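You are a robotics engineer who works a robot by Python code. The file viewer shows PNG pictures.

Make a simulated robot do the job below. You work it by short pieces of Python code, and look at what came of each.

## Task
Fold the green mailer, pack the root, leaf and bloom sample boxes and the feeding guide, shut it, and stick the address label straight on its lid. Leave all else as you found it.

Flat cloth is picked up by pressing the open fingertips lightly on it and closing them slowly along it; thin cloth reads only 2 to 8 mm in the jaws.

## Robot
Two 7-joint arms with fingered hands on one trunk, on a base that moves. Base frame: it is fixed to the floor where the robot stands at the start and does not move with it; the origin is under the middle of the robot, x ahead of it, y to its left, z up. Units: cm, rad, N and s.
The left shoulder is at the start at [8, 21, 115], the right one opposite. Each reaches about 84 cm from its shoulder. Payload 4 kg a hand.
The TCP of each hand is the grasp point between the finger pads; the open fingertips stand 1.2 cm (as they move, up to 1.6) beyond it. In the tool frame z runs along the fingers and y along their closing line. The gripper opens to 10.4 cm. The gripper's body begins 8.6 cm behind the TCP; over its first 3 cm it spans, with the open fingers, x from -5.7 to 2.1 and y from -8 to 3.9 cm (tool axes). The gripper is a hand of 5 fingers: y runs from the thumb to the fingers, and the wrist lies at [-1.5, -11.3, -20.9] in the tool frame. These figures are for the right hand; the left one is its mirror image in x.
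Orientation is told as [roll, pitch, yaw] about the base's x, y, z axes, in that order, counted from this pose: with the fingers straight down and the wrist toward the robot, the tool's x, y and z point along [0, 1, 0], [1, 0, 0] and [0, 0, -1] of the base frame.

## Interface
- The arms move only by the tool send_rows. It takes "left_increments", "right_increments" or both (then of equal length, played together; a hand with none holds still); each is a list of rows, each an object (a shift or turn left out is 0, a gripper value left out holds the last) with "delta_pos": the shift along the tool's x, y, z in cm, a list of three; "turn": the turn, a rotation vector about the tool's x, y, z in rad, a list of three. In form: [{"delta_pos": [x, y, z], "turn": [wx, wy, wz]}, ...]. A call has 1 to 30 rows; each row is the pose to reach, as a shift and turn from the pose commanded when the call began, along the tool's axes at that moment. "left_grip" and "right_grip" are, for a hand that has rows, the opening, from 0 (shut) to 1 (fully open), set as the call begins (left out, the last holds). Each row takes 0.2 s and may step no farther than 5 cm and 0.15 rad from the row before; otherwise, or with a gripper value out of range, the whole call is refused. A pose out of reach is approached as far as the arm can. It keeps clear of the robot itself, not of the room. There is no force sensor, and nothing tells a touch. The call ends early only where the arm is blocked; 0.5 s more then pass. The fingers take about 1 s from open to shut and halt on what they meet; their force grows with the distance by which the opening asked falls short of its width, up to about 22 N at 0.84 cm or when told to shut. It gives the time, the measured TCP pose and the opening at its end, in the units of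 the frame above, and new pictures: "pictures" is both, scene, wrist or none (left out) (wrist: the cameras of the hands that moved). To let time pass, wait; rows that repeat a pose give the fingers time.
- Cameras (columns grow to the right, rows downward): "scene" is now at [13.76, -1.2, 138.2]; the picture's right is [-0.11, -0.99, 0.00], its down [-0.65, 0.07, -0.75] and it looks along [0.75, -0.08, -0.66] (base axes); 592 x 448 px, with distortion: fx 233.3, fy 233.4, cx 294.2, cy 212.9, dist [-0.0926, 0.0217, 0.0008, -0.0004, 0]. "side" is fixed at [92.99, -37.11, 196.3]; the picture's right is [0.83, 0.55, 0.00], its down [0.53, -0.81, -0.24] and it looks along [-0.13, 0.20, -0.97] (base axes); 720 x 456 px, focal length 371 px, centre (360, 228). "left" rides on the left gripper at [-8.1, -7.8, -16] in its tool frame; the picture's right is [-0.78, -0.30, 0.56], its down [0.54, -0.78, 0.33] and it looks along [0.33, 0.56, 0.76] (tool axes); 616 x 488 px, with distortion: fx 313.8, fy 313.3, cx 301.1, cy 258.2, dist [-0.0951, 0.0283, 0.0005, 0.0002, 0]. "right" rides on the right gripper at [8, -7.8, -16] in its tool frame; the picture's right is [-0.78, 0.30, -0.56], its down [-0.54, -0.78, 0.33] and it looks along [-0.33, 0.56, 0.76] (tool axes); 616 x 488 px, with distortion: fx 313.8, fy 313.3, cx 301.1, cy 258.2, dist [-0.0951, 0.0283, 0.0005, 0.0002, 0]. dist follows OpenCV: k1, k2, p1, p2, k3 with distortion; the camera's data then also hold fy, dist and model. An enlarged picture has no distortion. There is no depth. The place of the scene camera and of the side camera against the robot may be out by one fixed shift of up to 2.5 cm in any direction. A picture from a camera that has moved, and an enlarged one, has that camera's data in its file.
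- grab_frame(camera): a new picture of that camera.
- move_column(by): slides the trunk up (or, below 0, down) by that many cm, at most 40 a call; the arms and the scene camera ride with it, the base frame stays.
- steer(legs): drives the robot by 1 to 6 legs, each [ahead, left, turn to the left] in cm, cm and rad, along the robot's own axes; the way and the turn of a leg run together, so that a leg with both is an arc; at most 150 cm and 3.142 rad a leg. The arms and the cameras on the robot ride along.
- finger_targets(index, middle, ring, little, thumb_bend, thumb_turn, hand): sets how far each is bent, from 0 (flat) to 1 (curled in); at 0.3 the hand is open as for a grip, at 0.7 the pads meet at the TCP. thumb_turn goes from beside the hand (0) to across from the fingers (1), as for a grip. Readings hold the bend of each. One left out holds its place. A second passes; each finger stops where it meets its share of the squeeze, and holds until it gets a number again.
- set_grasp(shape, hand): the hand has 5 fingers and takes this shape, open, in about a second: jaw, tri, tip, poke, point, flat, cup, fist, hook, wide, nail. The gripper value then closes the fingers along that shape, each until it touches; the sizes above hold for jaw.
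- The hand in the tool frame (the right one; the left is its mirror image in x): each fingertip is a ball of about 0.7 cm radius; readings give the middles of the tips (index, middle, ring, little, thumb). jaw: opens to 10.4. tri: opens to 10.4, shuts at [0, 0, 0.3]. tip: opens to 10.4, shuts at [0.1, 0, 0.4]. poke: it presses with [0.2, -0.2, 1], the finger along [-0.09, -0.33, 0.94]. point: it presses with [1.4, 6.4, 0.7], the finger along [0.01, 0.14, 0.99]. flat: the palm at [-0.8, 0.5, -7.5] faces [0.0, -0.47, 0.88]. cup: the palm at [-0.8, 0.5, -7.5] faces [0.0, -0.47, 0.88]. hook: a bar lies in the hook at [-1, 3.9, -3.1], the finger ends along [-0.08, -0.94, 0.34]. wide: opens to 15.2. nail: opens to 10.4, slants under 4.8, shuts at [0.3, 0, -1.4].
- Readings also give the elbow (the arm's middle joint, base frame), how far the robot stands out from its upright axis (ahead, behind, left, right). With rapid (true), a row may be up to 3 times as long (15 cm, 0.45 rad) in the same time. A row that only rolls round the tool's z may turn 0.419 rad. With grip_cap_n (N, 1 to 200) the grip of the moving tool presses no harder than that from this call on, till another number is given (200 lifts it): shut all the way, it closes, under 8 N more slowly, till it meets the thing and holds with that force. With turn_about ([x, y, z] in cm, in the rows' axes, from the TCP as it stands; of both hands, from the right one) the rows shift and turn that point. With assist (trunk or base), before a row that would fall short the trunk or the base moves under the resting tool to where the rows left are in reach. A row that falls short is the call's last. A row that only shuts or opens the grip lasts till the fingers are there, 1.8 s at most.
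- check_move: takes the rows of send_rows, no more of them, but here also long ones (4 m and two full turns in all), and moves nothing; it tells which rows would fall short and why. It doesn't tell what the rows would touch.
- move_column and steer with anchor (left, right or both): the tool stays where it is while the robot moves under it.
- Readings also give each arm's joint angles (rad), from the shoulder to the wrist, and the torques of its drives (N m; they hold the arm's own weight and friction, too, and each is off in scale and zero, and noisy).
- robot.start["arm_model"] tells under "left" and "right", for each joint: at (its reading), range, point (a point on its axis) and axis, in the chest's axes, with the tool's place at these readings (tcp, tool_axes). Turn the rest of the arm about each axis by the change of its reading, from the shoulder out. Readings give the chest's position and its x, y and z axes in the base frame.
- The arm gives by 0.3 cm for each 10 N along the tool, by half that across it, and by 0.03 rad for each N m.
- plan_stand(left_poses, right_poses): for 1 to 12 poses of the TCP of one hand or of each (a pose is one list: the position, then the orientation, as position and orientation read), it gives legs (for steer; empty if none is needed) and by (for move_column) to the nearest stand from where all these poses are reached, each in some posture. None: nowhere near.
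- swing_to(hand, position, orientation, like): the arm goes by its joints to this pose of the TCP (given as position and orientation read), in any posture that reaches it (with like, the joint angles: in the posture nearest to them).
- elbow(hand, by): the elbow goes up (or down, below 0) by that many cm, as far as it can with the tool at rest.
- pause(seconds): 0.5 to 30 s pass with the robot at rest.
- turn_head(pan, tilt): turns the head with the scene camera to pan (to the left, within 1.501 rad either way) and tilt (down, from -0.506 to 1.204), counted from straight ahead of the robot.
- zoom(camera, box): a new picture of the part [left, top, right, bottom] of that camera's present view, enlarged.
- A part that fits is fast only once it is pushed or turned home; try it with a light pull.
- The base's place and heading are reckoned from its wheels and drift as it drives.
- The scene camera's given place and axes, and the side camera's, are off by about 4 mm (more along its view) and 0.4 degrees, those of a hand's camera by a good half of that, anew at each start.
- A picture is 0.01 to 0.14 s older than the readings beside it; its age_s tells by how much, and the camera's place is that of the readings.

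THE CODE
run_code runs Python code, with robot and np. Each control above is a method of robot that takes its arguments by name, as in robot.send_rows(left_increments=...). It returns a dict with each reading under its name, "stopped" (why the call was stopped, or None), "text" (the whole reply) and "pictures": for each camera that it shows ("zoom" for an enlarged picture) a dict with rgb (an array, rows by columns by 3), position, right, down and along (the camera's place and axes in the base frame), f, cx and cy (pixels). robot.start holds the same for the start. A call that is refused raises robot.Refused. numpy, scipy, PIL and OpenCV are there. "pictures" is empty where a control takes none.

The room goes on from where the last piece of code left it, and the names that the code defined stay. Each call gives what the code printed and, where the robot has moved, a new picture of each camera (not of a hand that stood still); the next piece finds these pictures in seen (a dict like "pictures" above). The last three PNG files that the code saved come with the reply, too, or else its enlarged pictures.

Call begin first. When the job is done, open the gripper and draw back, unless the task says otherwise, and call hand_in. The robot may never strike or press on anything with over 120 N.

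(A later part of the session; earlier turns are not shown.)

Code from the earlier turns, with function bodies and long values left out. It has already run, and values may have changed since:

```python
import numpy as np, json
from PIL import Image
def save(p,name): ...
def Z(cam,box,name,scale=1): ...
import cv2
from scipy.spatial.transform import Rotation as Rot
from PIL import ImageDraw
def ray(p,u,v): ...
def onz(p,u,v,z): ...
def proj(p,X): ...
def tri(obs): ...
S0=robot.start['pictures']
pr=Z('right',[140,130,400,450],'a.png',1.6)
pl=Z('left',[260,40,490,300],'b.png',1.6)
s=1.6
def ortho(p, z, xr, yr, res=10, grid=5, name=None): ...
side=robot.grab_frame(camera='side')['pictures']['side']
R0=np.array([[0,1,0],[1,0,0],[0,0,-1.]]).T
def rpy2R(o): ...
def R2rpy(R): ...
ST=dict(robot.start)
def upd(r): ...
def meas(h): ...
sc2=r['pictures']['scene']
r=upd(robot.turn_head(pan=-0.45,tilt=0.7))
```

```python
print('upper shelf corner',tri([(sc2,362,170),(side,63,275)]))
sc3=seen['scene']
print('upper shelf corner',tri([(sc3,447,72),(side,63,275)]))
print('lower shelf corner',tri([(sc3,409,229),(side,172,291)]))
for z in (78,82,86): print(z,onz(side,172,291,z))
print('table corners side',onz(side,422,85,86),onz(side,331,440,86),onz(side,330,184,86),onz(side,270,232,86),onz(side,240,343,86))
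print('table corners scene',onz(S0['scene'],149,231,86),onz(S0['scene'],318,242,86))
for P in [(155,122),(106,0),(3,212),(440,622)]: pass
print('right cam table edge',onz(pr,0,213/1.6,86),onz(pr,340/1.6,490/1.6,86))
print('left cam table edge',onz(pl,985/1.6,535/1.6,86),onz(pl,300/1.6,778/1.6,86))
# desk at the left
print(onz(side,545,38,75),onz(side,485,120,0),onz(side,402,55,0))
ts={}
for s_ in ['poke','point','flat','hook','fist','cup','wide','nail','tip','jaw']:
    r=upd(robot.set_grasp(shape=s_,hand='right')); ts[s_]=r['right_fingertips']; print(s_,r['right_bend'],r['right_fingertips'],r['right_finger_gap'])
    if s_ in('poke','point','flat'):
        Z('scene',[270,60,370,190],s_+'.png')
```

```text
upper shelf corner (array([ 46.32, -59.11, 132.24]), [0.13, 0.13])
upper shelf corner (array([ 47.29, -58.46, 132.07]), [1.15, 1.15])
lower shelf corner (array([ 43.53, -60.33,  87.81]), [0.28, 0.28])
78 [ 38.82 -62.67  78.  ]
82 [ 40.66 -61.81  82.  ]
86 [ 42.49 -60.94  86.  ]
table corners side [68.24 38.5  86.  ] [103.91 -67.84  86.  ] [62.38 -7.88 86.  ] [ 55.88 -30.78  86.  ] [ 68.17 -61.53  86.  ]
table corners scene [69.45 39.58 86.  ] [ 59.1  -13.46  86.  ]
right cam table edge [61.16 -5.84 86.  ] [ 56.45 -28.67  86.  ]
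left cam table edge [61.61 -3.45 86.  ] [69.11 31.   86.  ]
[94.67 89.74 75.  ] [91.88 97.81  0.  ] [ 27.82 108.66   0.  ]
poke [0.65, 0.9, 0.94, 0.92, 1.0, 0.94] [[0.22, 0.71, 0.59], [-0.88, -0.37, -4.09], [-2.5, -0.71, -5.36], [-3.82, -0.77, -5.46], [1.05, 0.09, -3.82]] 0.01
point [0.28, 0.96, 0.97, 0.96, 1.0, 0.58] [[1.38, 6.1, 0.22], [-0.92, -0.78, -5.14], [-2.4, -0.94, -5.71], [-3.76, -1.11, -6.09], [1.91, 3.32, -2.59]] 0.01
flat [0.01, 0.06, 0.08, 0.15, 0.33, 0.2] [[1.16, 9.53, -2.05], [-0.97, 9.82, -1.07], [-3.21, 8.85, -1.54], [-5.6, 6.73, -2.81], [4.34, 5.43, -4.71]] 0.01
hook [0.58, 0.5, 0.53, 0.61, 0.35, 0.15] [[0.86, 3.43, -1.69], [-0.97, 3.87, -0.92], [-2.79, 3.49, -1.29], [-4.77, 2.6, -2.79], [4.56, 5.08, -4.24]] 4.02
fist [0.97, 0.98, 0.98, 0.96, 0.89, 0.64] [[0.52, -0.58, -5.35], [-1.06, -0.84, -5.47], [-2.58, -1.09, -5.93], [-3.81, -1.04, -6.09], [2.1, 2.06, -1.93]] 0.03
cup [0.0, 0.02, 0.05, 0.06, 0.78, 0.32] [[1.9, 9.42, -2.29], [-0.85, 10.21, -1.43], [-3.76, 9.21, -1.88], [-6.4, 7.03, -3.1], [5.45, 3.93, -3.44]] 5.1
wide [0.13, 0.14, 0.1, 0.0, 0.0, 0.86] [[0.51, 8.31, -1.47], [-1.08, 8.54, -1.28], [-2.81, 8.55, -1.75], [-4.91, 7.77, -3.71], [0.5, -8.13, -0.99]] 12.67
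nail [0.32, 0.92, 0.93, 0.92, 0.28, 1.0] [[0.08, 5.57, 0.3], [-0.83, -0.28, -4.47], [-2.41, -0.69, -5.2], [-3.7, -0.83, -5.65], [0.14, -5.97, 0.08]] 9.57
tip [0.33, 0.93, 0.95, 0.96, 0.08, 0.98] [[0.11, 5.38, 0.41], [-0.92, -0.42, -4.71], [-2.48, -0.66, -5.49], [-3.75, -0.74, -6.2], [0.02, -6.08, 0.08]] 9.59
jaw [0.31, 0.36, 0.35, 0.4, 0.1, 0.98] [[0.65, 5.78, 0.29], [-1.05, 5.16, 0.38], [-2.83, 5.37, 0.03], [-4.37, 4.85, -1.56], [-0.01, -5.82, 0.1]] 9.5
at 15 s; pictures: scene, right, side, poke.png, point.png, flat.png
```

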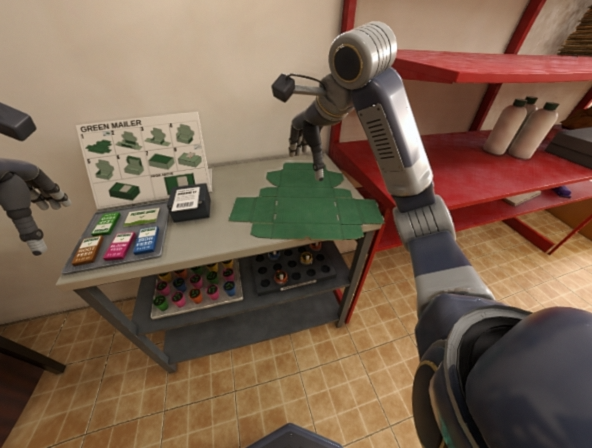

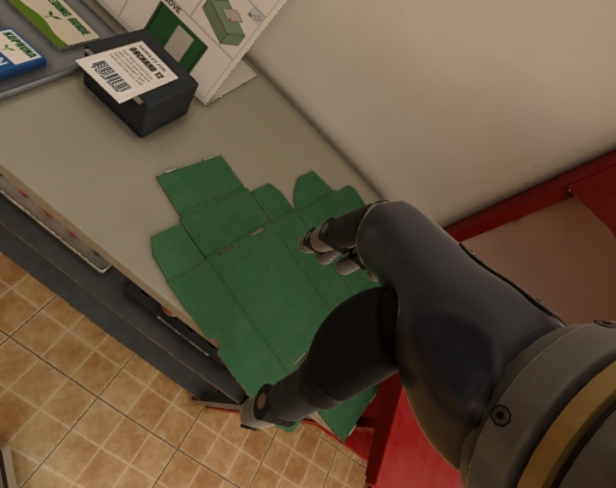

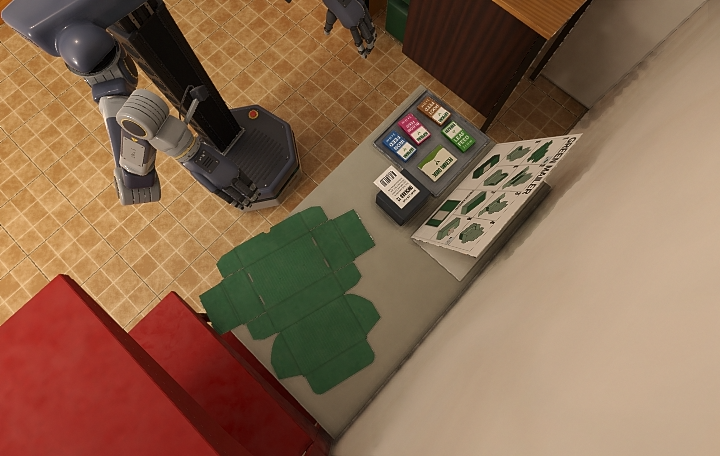

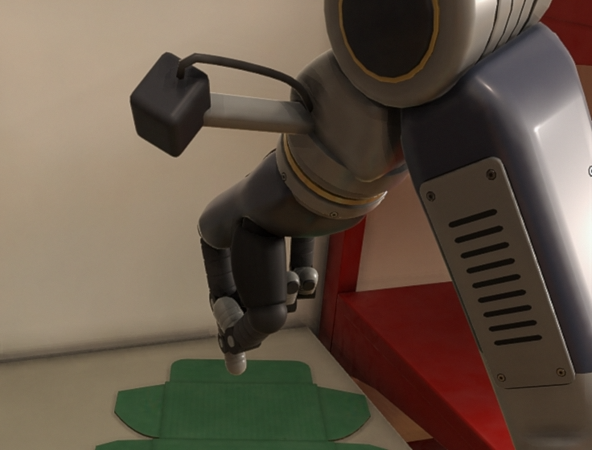

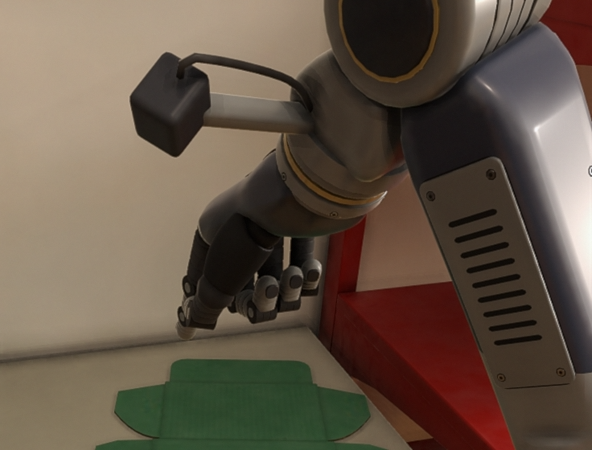

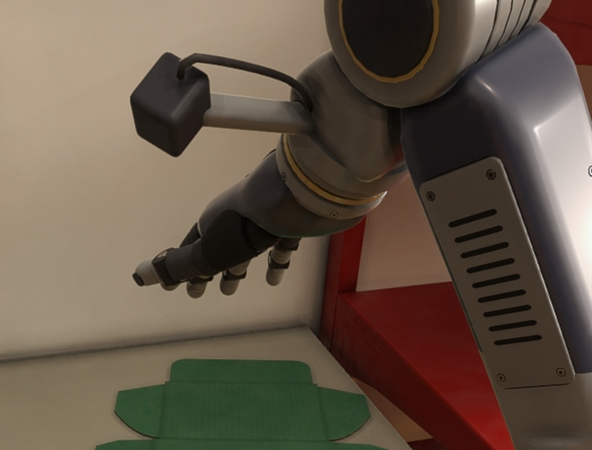

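```python
TH=-0.175
RT=Rot.from_euler('z',TH).as_matrix()   # table->base
def A(*a): return np.array(a,float)
def TP(p):
    q=dict(p)
    for k in('position','right','down','along'): q[k]=RT.T@np.array(p[k],float)
    return q
def meas(h): return RT.T@np.array(ST[h+'_position'],float),RT.T@rpy2R(ST[h+'_orientation'])
CMD={}
def sync(*hs):
    for h in hs or ('left','right'): CMD[h]=meas(h)
sync()
def O(r=0,p=0,y=0): return rpy2R(np.radians([r,p,y]))
def rot(ax,deg):
    v={'x':A(1,0,0),'y':A(0,1,0),'z':A(0,0,1)}[ax] if isinstance(ax,str) else np.array(ax,float)/np.linalg.norm(ax)
    return Rot.from_rotvec(v*np.radians(deg)).as_matrix()
def dense(start,wps,step,astep):
    out=[];p0,Ra=start
    for p1,Rb in wps:
        p1=np.array(p1,float); rv=Rot.from_matrix(Ra.T@Rb).as_rotvec()
        n=max(1,int(np.ceil(max(np.linalg.norm(p1-p0)/step,np.linalg.norm(rv)/astep)-1e-6)))
        for i in range(1,n+1): out.append((p0+(p1-p0)*i/n,Ra@Rot.from_rotvec(rv*i/n).as_matrix()))
        p0,Ra=p1,Rb
    return out
def rows_for(c,ps):
    return [{'delta_pos':[float(x) for x in c[1].T@(p-c[0])],'turn':[float(x) for x in Rot.from_matrix(c[1].T@R).as_rotvec()]} for p,R in ps]
def tips(h):
    p,R=meas(h); return p+np.array(ST[h+'_fingertips'])@R.T
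def rep(h):
    p,R=meas(h); c=CMD[h]
    print(h,'pos',p,'rpy',np.degrees(R2rpy(R)).round(1),'err',p-c[0],'aerr %.1f'%np.degrees(np.linalg.norm(Rot.from_matrix(c[1].T@R).as_rotvec())),'gap',ST[h+'_finger_gap'],'elbow',(RT.T@np.array(ST[h+'_elbow'])).round(0),'q',np.array(ST[h+'_joint angles']))
class Stop(Exception): pass
def go(left=None,right=None,step=3,astep=0.12,lg=None,rg=None,cap=None,quiet=False,soft=False):
    P={}
    for h,w in(('left',left),('right',right)):
        if w is None: continue
        if isinstance(w,tuple): w=[w]
        P[h]=dense(CMD[h],w,step,astep)
    n=max(len(v) for v in P.values())
    for h in P: P[h]+= [P[h][-1]]*(n-len(P[h]))
    for i in range(0,n,30):
        kw={h+'_increments':rows_for(CMD[h],P[h][i:i+30]) for h in P}
        if i==0:
            if lg is not None: kw['left_grip']=lg
            if rg is not None: kw['right_grip']=rg
            if cap is not None: kw['grip_cap_n']=cap
        r=upd(robot.send_rows(**kw))
        for h in P: CMD[h]=P[h][i:i+30][-1]
        if r['stopped']:
            print('STOPPED',r['stopped'])
            for h in P: rep(h)
            sync(*P)
            if soft: return r
            raise Stop(r['stopped'])
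    if not quiet:
        for h in P: rep(h)
    return r
def chk(h,wps):
    if isinstance(wps,tuple): wps=[wps]
    r=robot.check_move(**{h+'_increments':rows_for(CMD[h],[(np.array(p,float),R) for p,R in wps])}); return r['text']
def base():
    x,y,t=ST['robot x, y, heading']; return (RT.T@A(x,y,0))[:2],np.degrees(t-TH)
def grab(c): return TP(robot.grab_frame(camera=c)['pictures'][c])
def ZT(cam,box,name,scale=1): return TP(Z(cam,box,name,scale))
r=upd(robot.set_grasp(shape='jaw',hand='right'))
print(meas('left'),meas('right'),base())
go(left=(A(42,26,108),O(0,-20,10)),right=(A(44,-12,108),O(0,-20,10)))
r=upd(robot.move_column(by=12)); sync(); print(r['text'])
```

```text
(array([ 48.83,  27.48, 114.34]), array([[-0.17,  0.98, -0.  ],
       [ 0.98,  0.17, -0.  ],
       [-0.  , -0.  , -1.  ]])) (array([ 56.56, -17.6 , 114.28]), array([[-0.18,  0.98, -0.  ],
       [ 0.98,  0.18,  0.  ],
       [ 0.  , -0.  , -1.  ]])) (array([-0.26,  0.16]), np.float64(9.682986737710912))
left pos [ 42.08  26.09 107.91] rpy [  0.4 -19.9  10.2] err [ 0.08  0.09 -0.09] aerr 0.5 gap 10.36 elbow [ 17.  48. 107.] q [ 0.9   1.33 -0.98  2.27  0.79 -1.74  0.96]
right pos [ 43.91 -12.01 108.09] rpy [ -0.2 -20.1  10.3] err [-0.09 -0.01  0.09] aerr 0.3 gap 9.6 elbow [ 29. -43. 110.] q [ 1.06  1.43 -0.94  2.42  0.97 -1.73  1.06]
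clock: 22.6
left_position: [45.96, 18.4, 119.87]
left_orientation: [0.005, -0.347, 0.001]
left_finger_gap: 10.36
left_shape: jaw
left_bend: [0.3, 0.3, 0.3, 0.3, 0.3, 0.97]
left_fingertips: [[-0.6, 5.83, 0.34], [1.11, 5.86, 0.42], [2.77, 6.01, 0.03], [4.32, 5.67, -1.9], [0.02, -5.94, 0.22]]
left_joint angles: [0.899, 1.344, -0.984, 2.272, 0.796, -1.738, 0.965]
left_joint torques: [-1.06, 12.6, 2.81, -1.22, -1.13, 0.24, 0.08]
left_elbow: [24.69, 45.06, 119.13]
right_position: [41.26, -19.48, 120.1]
right_orientation: [-0.003, -0.35, 0.005]
right_finger_gap: 9.6
right_shape: jaw
right_bend: [0.31, 0.3, 0.3, 0.3, 0.35, 0.97]
right_fingertips: [[0.65, 5.78, 0.29], [-1.15, 5.89, 0.43], [-2.8, 5.97, -0.04], [-4.32, 5.74, -1.9], [-0.01, -5.82, 0.1]]
right_joint angles: [1.061, 1.44, -0.942, 2.421, 0.983, -1.726, 1.066]
right_joint torques: [0.85, 9.23, 3.08, -2.63, -0.69, 0.46, 0.07]
right_elbow: [21.36, -47.48, 122.0]
trunk travel left (down, up): [-64.5, 19.5]
robot x, y, heading: [-0.23, 0.2, -0.006]
stands out: [52.8, 27.0, 51.9, 54.7]
chest position: [0.23, -0.06, 127.09]
chest axes: [[1.0, 0.0, -0.0022], [0.0, 1.0, 0.0001], [0.0022, -0.0001, 1.0]]
head pan, tilt: [-0.45, 0.7]
at 23 s; pictures: scene, right, left, side
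```

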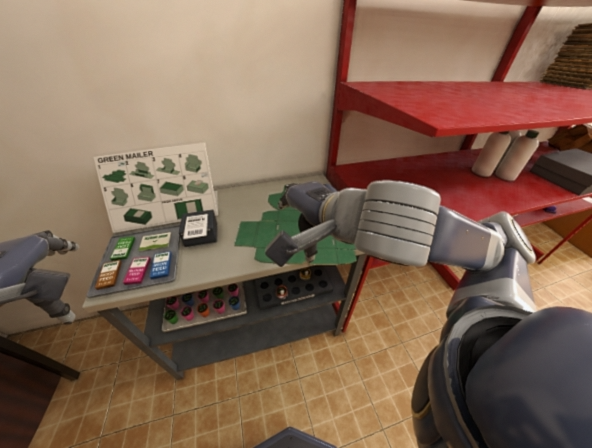

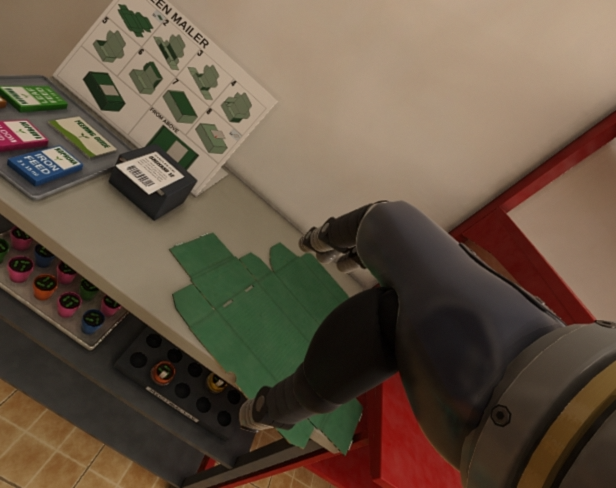

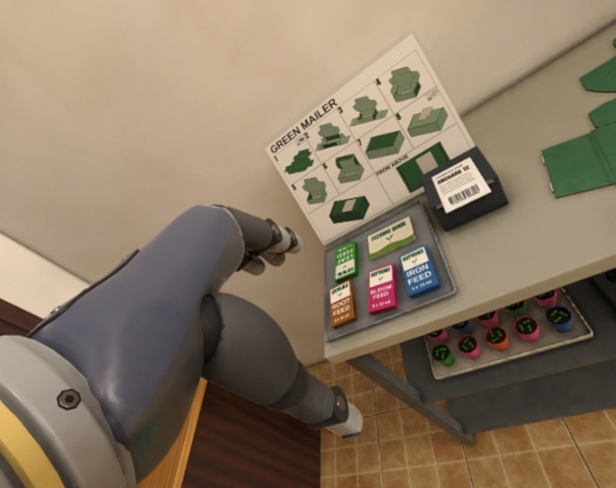

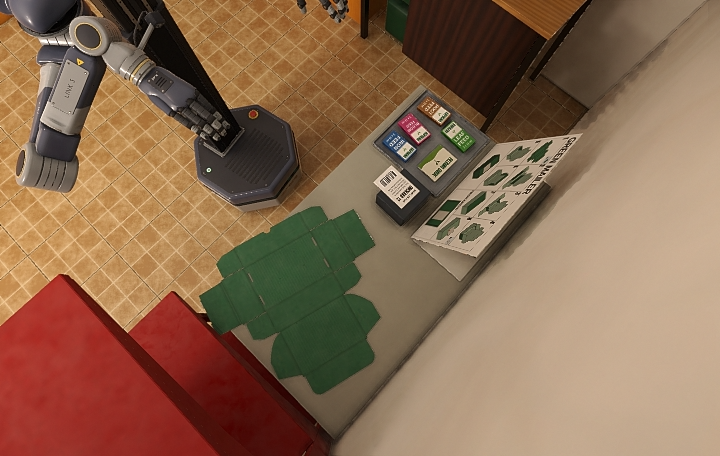

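```python
def drive_to(X,Y,hd=0,anchor=None):
    b,t=base(); d=rot('z',-t)[:2,:2]@(A(X,Y)-b); dt=np.radians(hd-t)
    legs=[]
    if abs(dt)>0.01:
        legs.append([0,0,float(dt)]); d=rot('z',-hd)[:2,:2]@(A(X,Y)-b)
    legs.append([float(d[0]),float(d[1]),0])
    kw={'anchor':anchor} if anchor else {}
    r=upd(robot.steer(legs=legs,**kw)); sync(); print(r['stopped'],base()); return r
drive_to(12,-12)
r=upd(robot.turn_head(pan=0,tilt=0.85)); rep('left');rep('right')
```

```text
None (array([ 12.3 , -11.89]), np.float64(0.40107045659157503))
left pos [ 58.22   6.86 119.94] rpy [  0.1 -20.    0.5] err [-0.08  0.06  0.23] aerr 0.2 gap 10.36 elbow [ 37.  33. 120.] q [ 0.9   1.34 -0.98  2.27  0.8  -1.74  0.96]
right pos [ 53.83 -31.03 120.  ] rpy [ -0.2 -20.2   0.6] err [-0.   -0.03 -0.08] aerr 0.1 gap 9.6 elbow [ 34. -59. 122.] q [ 1.06  1.44 -0.94  2.42  0.98 -1.73  1.06]
at 30 s; pictures: scene, right, left, side
```

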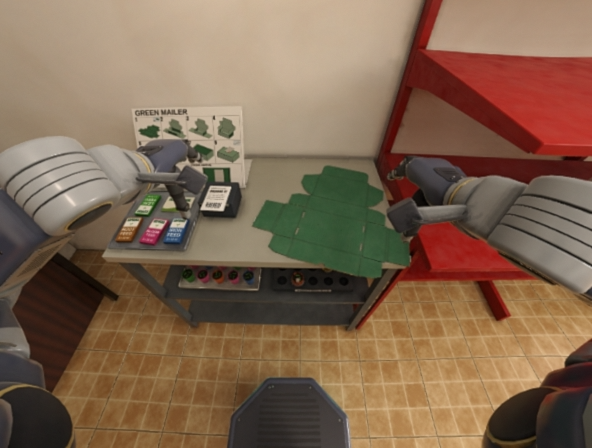

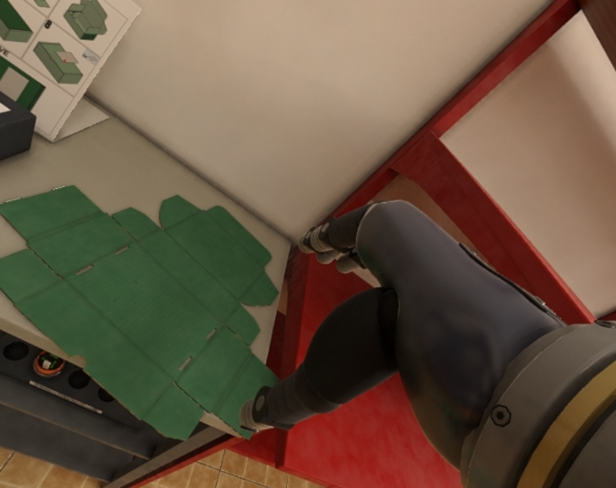

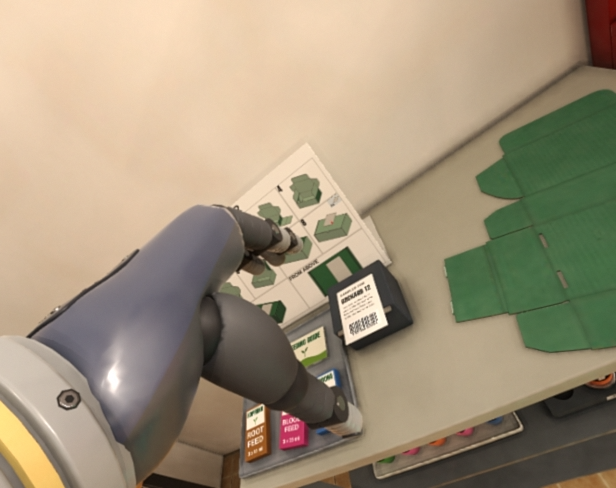

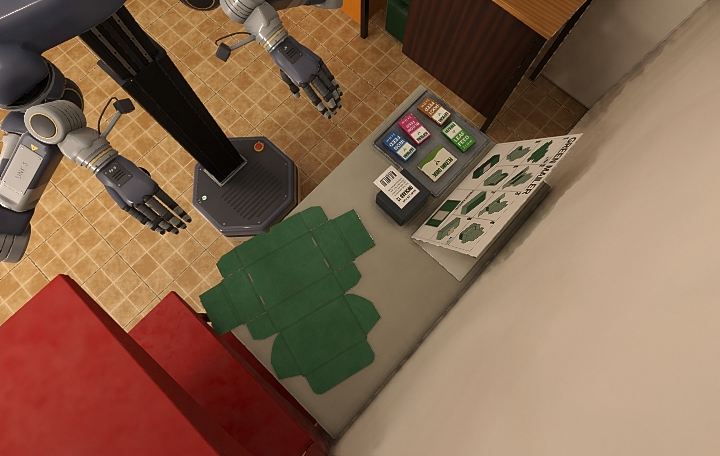

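```python
go(left=(A(60,2,98),O(0,-25,0)),right=(A(62,-36,101),O(0,-10,-10)))
pL=ZT('left',[300,0,616,400],'x.png'); pR=ZT('right',[0,60,330,460],'y.png')
pL0=grab('left'); pR0=grab('right')
pS=ZT('side',[190,195,395,405],'x.png')
ortho(pS,86.3,(50,112),(-56,8),16,5,'a.png')
ortho(pL0,86.3,(50,112),(-56,8),16,5,'b.png')
ortho(pR0,86.3,(50,112),(-56,8),16,5,'c.png')
```

```text
left pos [59.74  1.83 98.15] rpy [ -0.1 -25.    0.3] err [-0.26 -0.17  0.15] aerr 0.3 gap 10.36 elbow [ 28.  31. 108.] q [ 1.11  0.83 -1.96  2.13 -0.24 -1.23  1.24]
right pos [ 61.98 -35.98 101.  ] rpy [ -0.1  -9.8 -10.1] err [-0.02  0.02  0.  ] aerr 0.2 gap 9.6 elbow [ 29. -58. 113.] q [ 1.18  1.06 -1.59  2.06  0.41 -1.34  1.02]
at 37 s; pictures: scene, right, left, side, a.png, b.png, c.png
```

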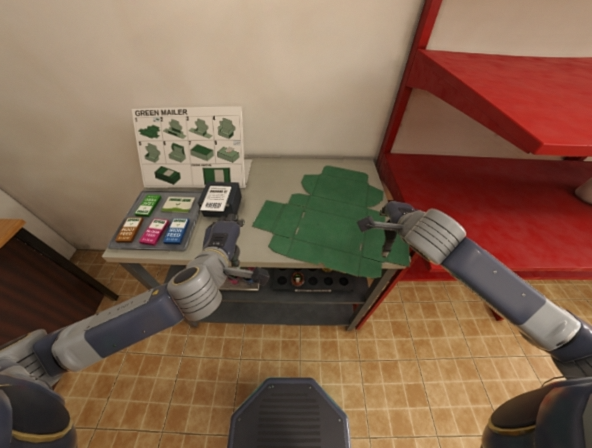

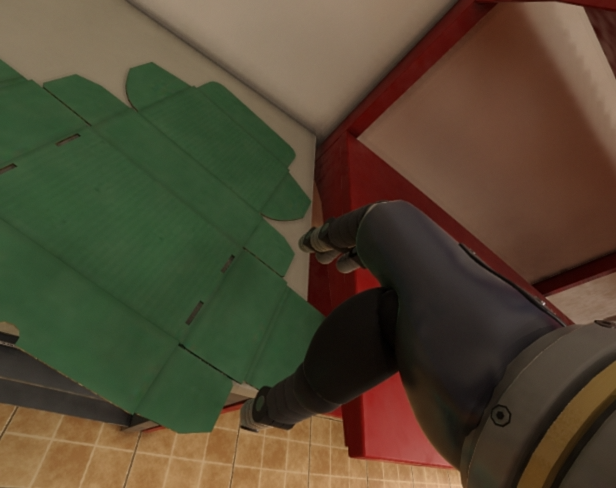

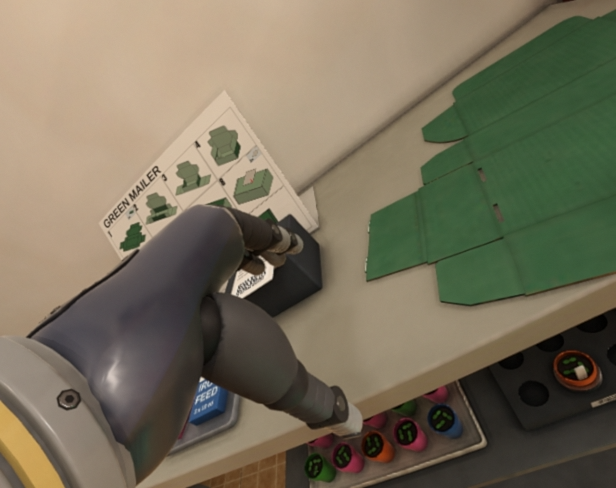

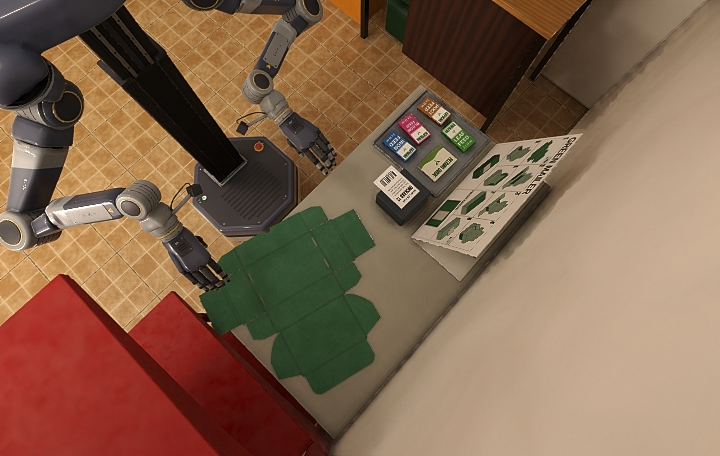

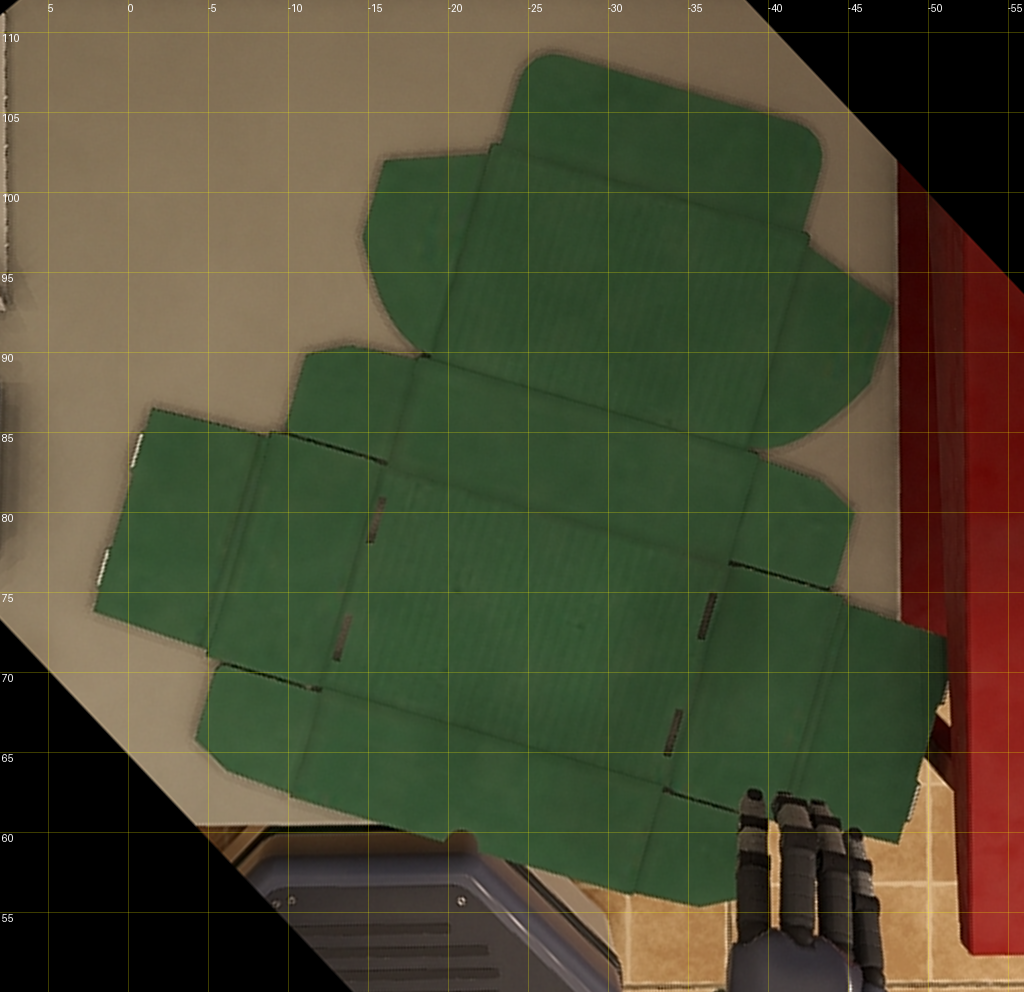

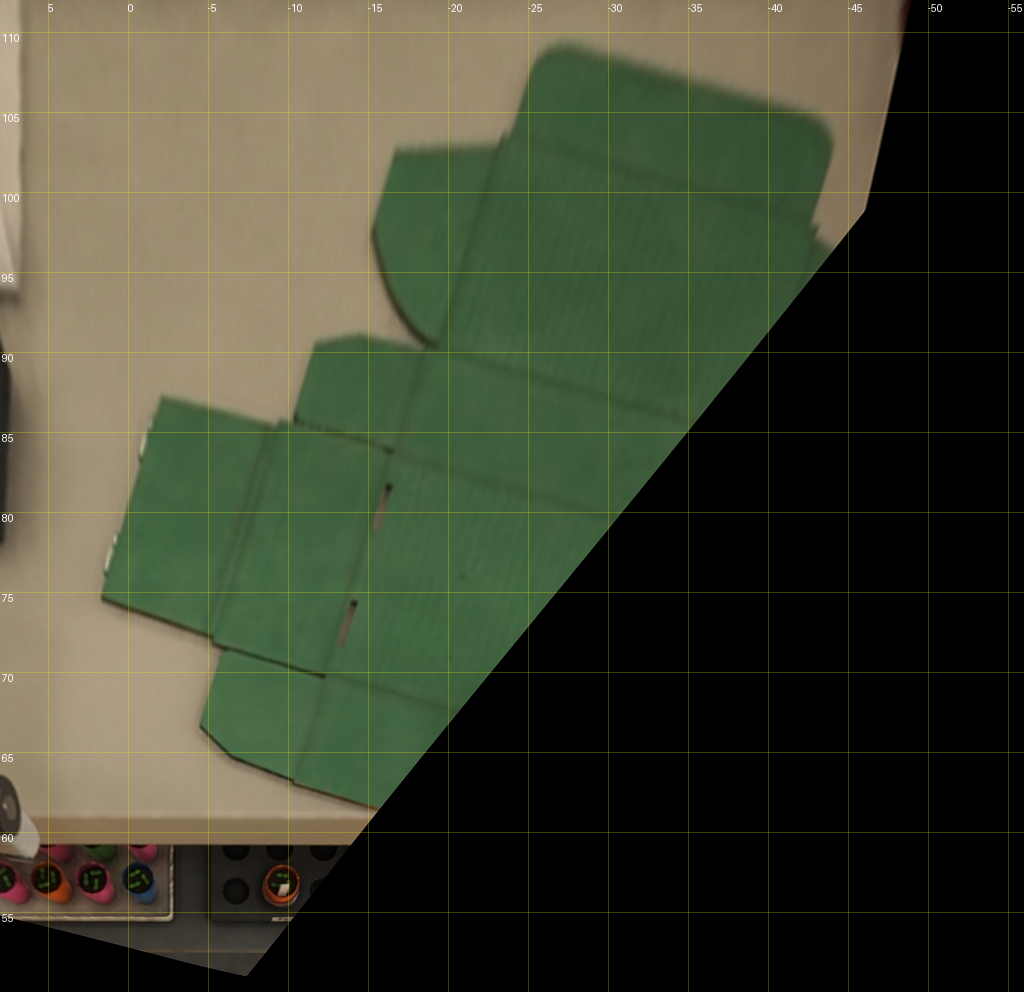

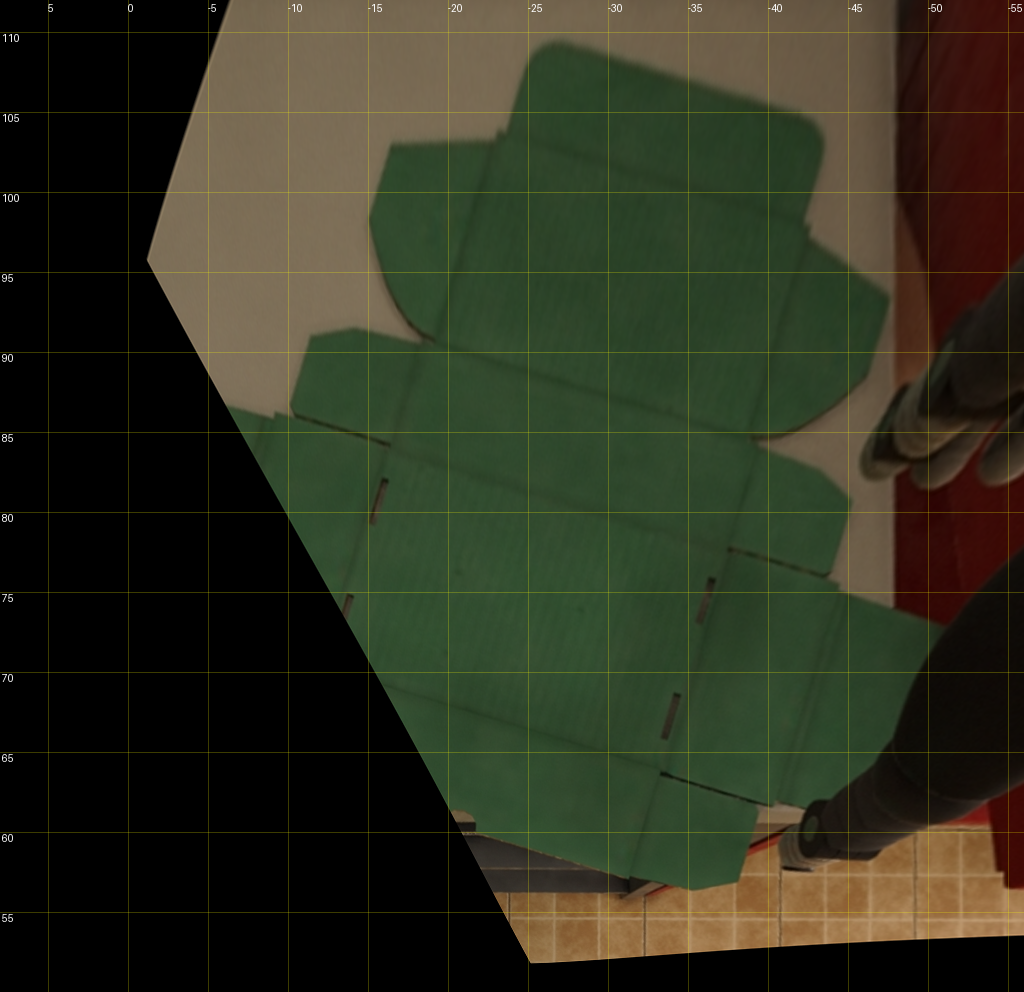

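```python
ZT('left',[350,200,460,310],'a.png',1.6)
ZT('right',[160,240,270,360],'b.png',1.6)
ZT('right',[0,300,160,440],'c.png',1.6)
# blank geometry from side ortho (pixel coords in a.png: X=112-r/16, Y=8-c/16)
def px(c,r): return A(112-r/16,8-c/16)
pts=dict(bfl=(321,690),bfr=(663,789),bbl=(387,464),bbr=(729,562),ftl=(293,796),ftr=(635,894),btl=(418,355),btr=(759,453),
 lidl=(491,144),lidr=(810,235),inl_f=(94,611),inl_b=(152,408),inr_f=(899,843),outl_f=(206,655),outl_b=(272,431),
 earfl=(195,739),earfl2=(227,771),earfl3=(219,665),earbl=(306,354),earbl2=(352,346),earbl3=(286,430),lfl=(385,160),lfl2=(363,236),lfl3=(432,355),lfl4=(487,154),tuck=(660,82),notch=(461,831),
 slot1=(381,498),slot1b=(370,543),slot2=(348,616),slot2b=(336,661),slot3=(714,594),slot4=(667,755),tab1=(141,434),tab1b=(132,467))
c0=np.mean([px(*pts[k]) for k in('bfl','bfr','bbl','bbr')],0)
ev=px(*pts['bfl'])-px(*pts['bfr'])+px(*pts['bbl'])-px(*pts['bbr']); ev/=np.linalg.norm(ev); eu=A(ev[1],-ev[0])
print(c0,np.degrees(np.arctan2(eu[1],eu[0])))
for k,v in pts.items(): d=px(*v)-c0; print(k,round(d@eu,2),round(d@ev,2))
```

```text
[ 72.86 -24.81] -16.067019333575686
bfl -7.36 11.15
bfr -7.39 -11.1
bbl 7.36 11.09
bbr 7.39 -11.14
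ftl -14.21 11.0
ftr -14.18 -11.24
btl 14.44 11.12
btr 14.45 -11.06
lidl 28.38 10.38
lidr 28.43 -10.35
inl_f -6.54 26.15
inl_b 6.66 26.18
inr_f -6.55 -26.21
outl_f -7.24 18.66
outl_b 7.35 18.57
earfl -12.48 17.87
earfl2 -13.85 15.39
earfl3 -7.62 17.71
earbl 12.56 17.86
earbl2 13.84 15.24
earbl3 7.65 17.75
lfl 25.58 16.47
lfl2 20.64 16.48
lfl3 14.68 10.28
lfl4 27.71 10.45
tuck 35.02 1.31
notch -13.4 0.3
slot1 5.21 10.87
slot1b 2.32 10.75
slot2 -2.45 10.81
slot2b -5.36 10.75
slot3 5.21 -10.79
slot4 -5.28 -10.76
tab1 4.9 26.39
tab1b 2.77 26.36
at 41 s; pictures: a.png, b.png, c.png
```

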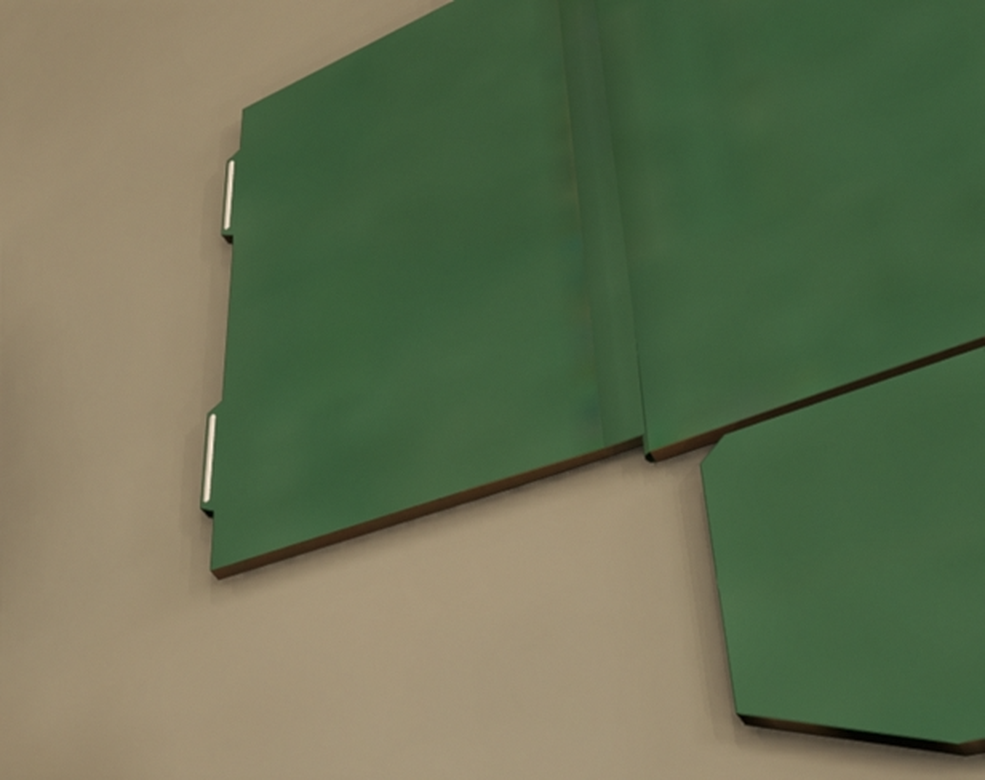

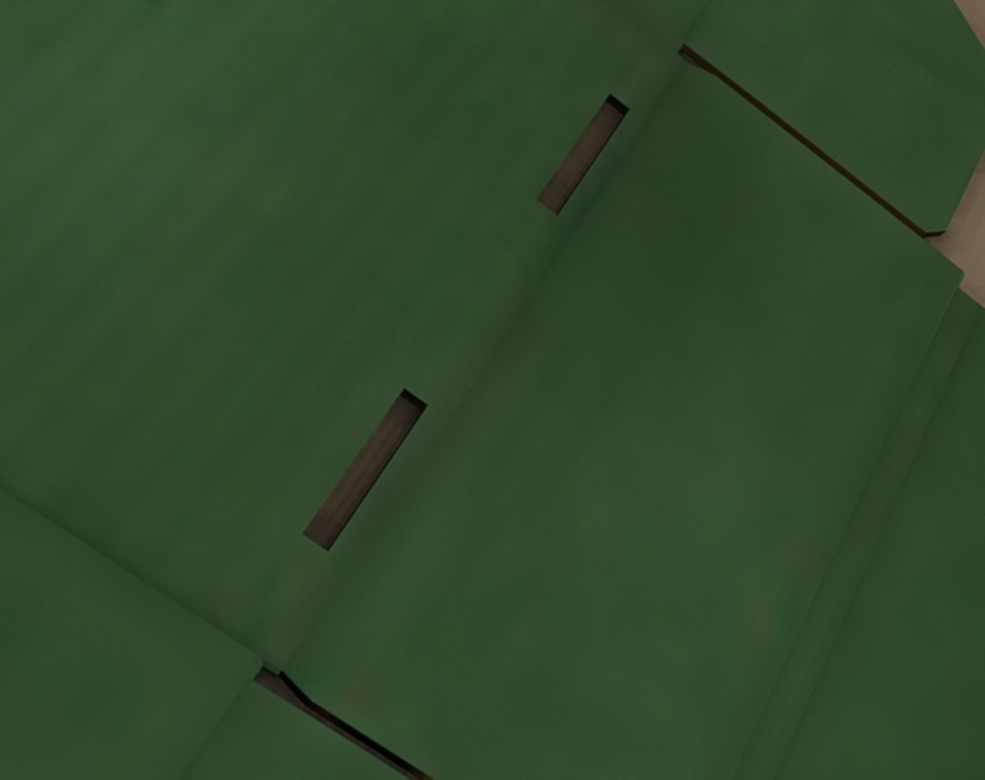

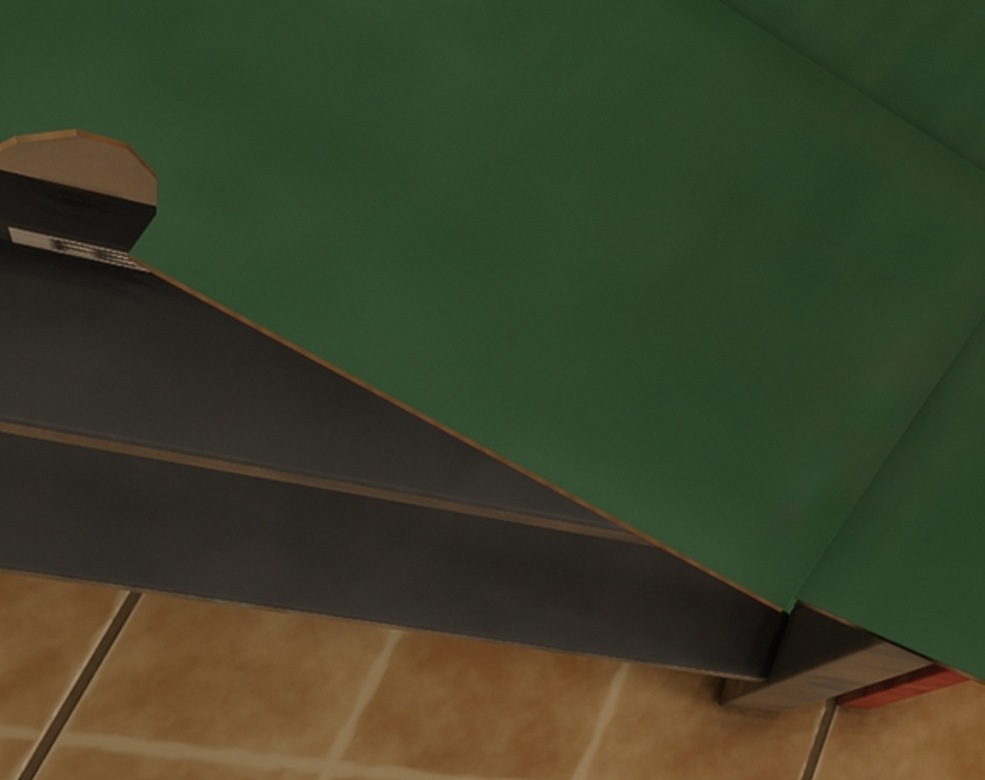

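```python
go(left=(A(55,10,106),O(0,-20,0)),right=(A(56,-24,106),O(0,-20,0)))
def fing(h,wait=0.5,**kw):
    r=upd(robot.finger_targets(hand=h,**kw))
    if wait: r=upd(robot.pause(seconds=wait))
    return r
FD=[]
fing('right',thumb_bend=0.2,thumb_turn=0.0)
for b in np.arange(0,1.01,0.1):
    b=float(round(b,2))
    r=fing('right',index=b,middle=b,ring=b,little=b); FD.append((b,r['right_bend'],r['right_fingertips'])); print(FD[-1])
fing('right',index=0,middle=0,ring=0,little=0,wait=1)
TD=[]
for t in (0,0.5,1.0):
    for b in (0,0.3,0.5,0.7,1.0):
        r=fing('right',thumb_bend=b,thumb_turn=t,wait=0.8); TD.append((b,t,r['right_bend'][4:],r['right_fingertips'][4])); print(TD[-1])
```

```text
left pos [ 55.13   9.87 106.14] rpy [ -0.1 -20.    0.2] err [ 0.13 -0.13  0.14] aerr 0.2 gap 10.36 elbow [ 22.  37. 115.] q [ 1.42  1.13 -1.74  2.41  0.32 -1.22  1.04]
right pos [ 55.87 -23.92 106.12] rpy [  0.2 -19.7  -0.1] err [-0.13  0.08  0.12] aerr 0.3 gap 9.6 elbow [ 36. -54. 111.] q [ 0.88  1.   -1.65  2.35  0.12 -1.63  1.21]
(0.0, [0.22, 0.05, 0.0, 0.0, 0.22, 0.22], [[0.93, 6.8, -0.12], [-1.04, 10.01, -1.37], [-3.2, 9.77, -2.36], [-5.31, 7.62, -3.68], [9.99, -4.93, -5.74]])
(0.1, [0.12, 0.1, 0.1, 0.09, 0.25, 0.01], [[0.94, 8.16, -0.96], [-1.07, 9.36, -0.86], [-3.1, 8.63, -1.3], [-4.98, 7.11, -2.98], [10.78, -3.63, -8.32]])
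(0.2, [0.21, 0.2, 0.2, 0.19, 0.25, 0.01], [[0.85, 7.29, -0.42], [-1.07, 7.63, -0.02], [-2.93, 7.32, -0.54], [-4.68, 6.34, -2.31], [10.78, -3.63, -8.32]])
(0.3, [0.33, 0.3, 0.3, 0.29, 0.25, 0.02], [[0.67, 5.39, 0.43], [-1.1, 5.9, 0.35], [-2.72, 6.07, 0.04], [-4.42, 5.7, -1.89], [10.78, -3.63, -8.32]])
(0.4, [0.4, 0.4, 0.4, 0.39, 0.25, 0.02], [[0.6, 4.69, 0.44], [-1.08, 4.57, 0.39], [-2.68, 4.56, 0.11], [-4.27, 4.82, -1.47], [10.78, -3.63, -8.32]])
(0.5, [0.5, 0.5, 0.5, 0.45, 0.24, 0.02], [[0.67, 3.3, 0.37], [-1.09, 3.43, 0.33], [-2.72, 3.24, 0.02], [-4.38, 4.22, -1.32], [10.78, -3.63, -8.32]])
(0.6, [0.6, 0.6, 0.6, 0.55, 0.25, 0.02], [[0.62, 2.02, 0.38], [-1.06, 2.0, 0.39], [-2.66, 2.05, -0.04], [-4.14, 2.76, -1.03], [10.78, -3.63, -8.32]])
(0.7, [0.69, 0.7, 0.7, 0.68, 0.25, 0.02], [[0.57, 0.77, 0.4], [-1.08, 0.68, 0.42], [-2.7, 0.84, 0.0], [-4.08, 1.08, -1.25], [10.78, -3.63, -8.32]])
(0.8, [0.79, 0.8, 0.8, 0.76, 0.25, 0.02], [[0.31, -0.9, -1.18], [-0.98, -0.98, -1.66], [-2.49, -1.09, -1.97], [-4.09, -0.33, -1.99], [10.78, -3.63, -8.32]])
(0.9, [0.89, 0.9, 0.9, 0.86, 0.25, 0.02], [[0.47, -1.65, -3.5], [-0.95, -1.45, -3.86], [-2.41, -1.72, -4.47], [-3.24, -1.68, -3.69], [10.78, -3.63, -8.32]])
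(1.0, [0.98, 1.0, 1.0, 0.93, 0.25, 0.02], [[0.46, -0.89, -5.48], [-1.01, -0.71, -5.83], [-2.41, -0.94, -6.29], [-2.94, -1.7, -5.28], [10.78, -3.63, -8.32]])
(0, 0, [0.05, 0.0], [10.63, -4.57, -8.97])
(0.3, 0, [0.29, 0.01], [10.72, -2.85, -8.02])
(0.5, 0, [0.39, 0.08], [10.1, -0.26, -7.61])
(0.7, 0, [0.35, 0.07], [9.62, 0.91, -6.19])
(1.0, 0, [1.0, 0.07], [4.38, 4.11, -4.78])
(0, 0.5, [0.07, 0.51], [7.17, -7.23, -3.08])
(0.3, 0.5, [0.3, 0.5], [7.17, -5.61, -2.0])
(0.5, 0.5, [0.32, 0.56], [6.98, -4.74, -1.78])
(0.7, 0.5, [0.76, 0.45], [6.23, -1.48, -1.18])
(1.0, 0.5, [1.0, 0.18], [3.42, 3.81, -4.18])
(0, 1.0, [0.05, 0.48], [7.24, -7.16, -3.1])
(0.3, 1.0, [0.31, 1.0], [0.05, -5.98, 0.22])
(0.5, 1.0, [0.32, 1.0], [-0.15, -5.07, 0.36])
(0.7, 1.0, [0.32, 1.0], [-0.24, -2.03, 0.6])
(1.0, 1.0, [0.83, 0.76], [0.98, 1.91, -0.73])
at 98 s; pictures: scene, right, left, side
```

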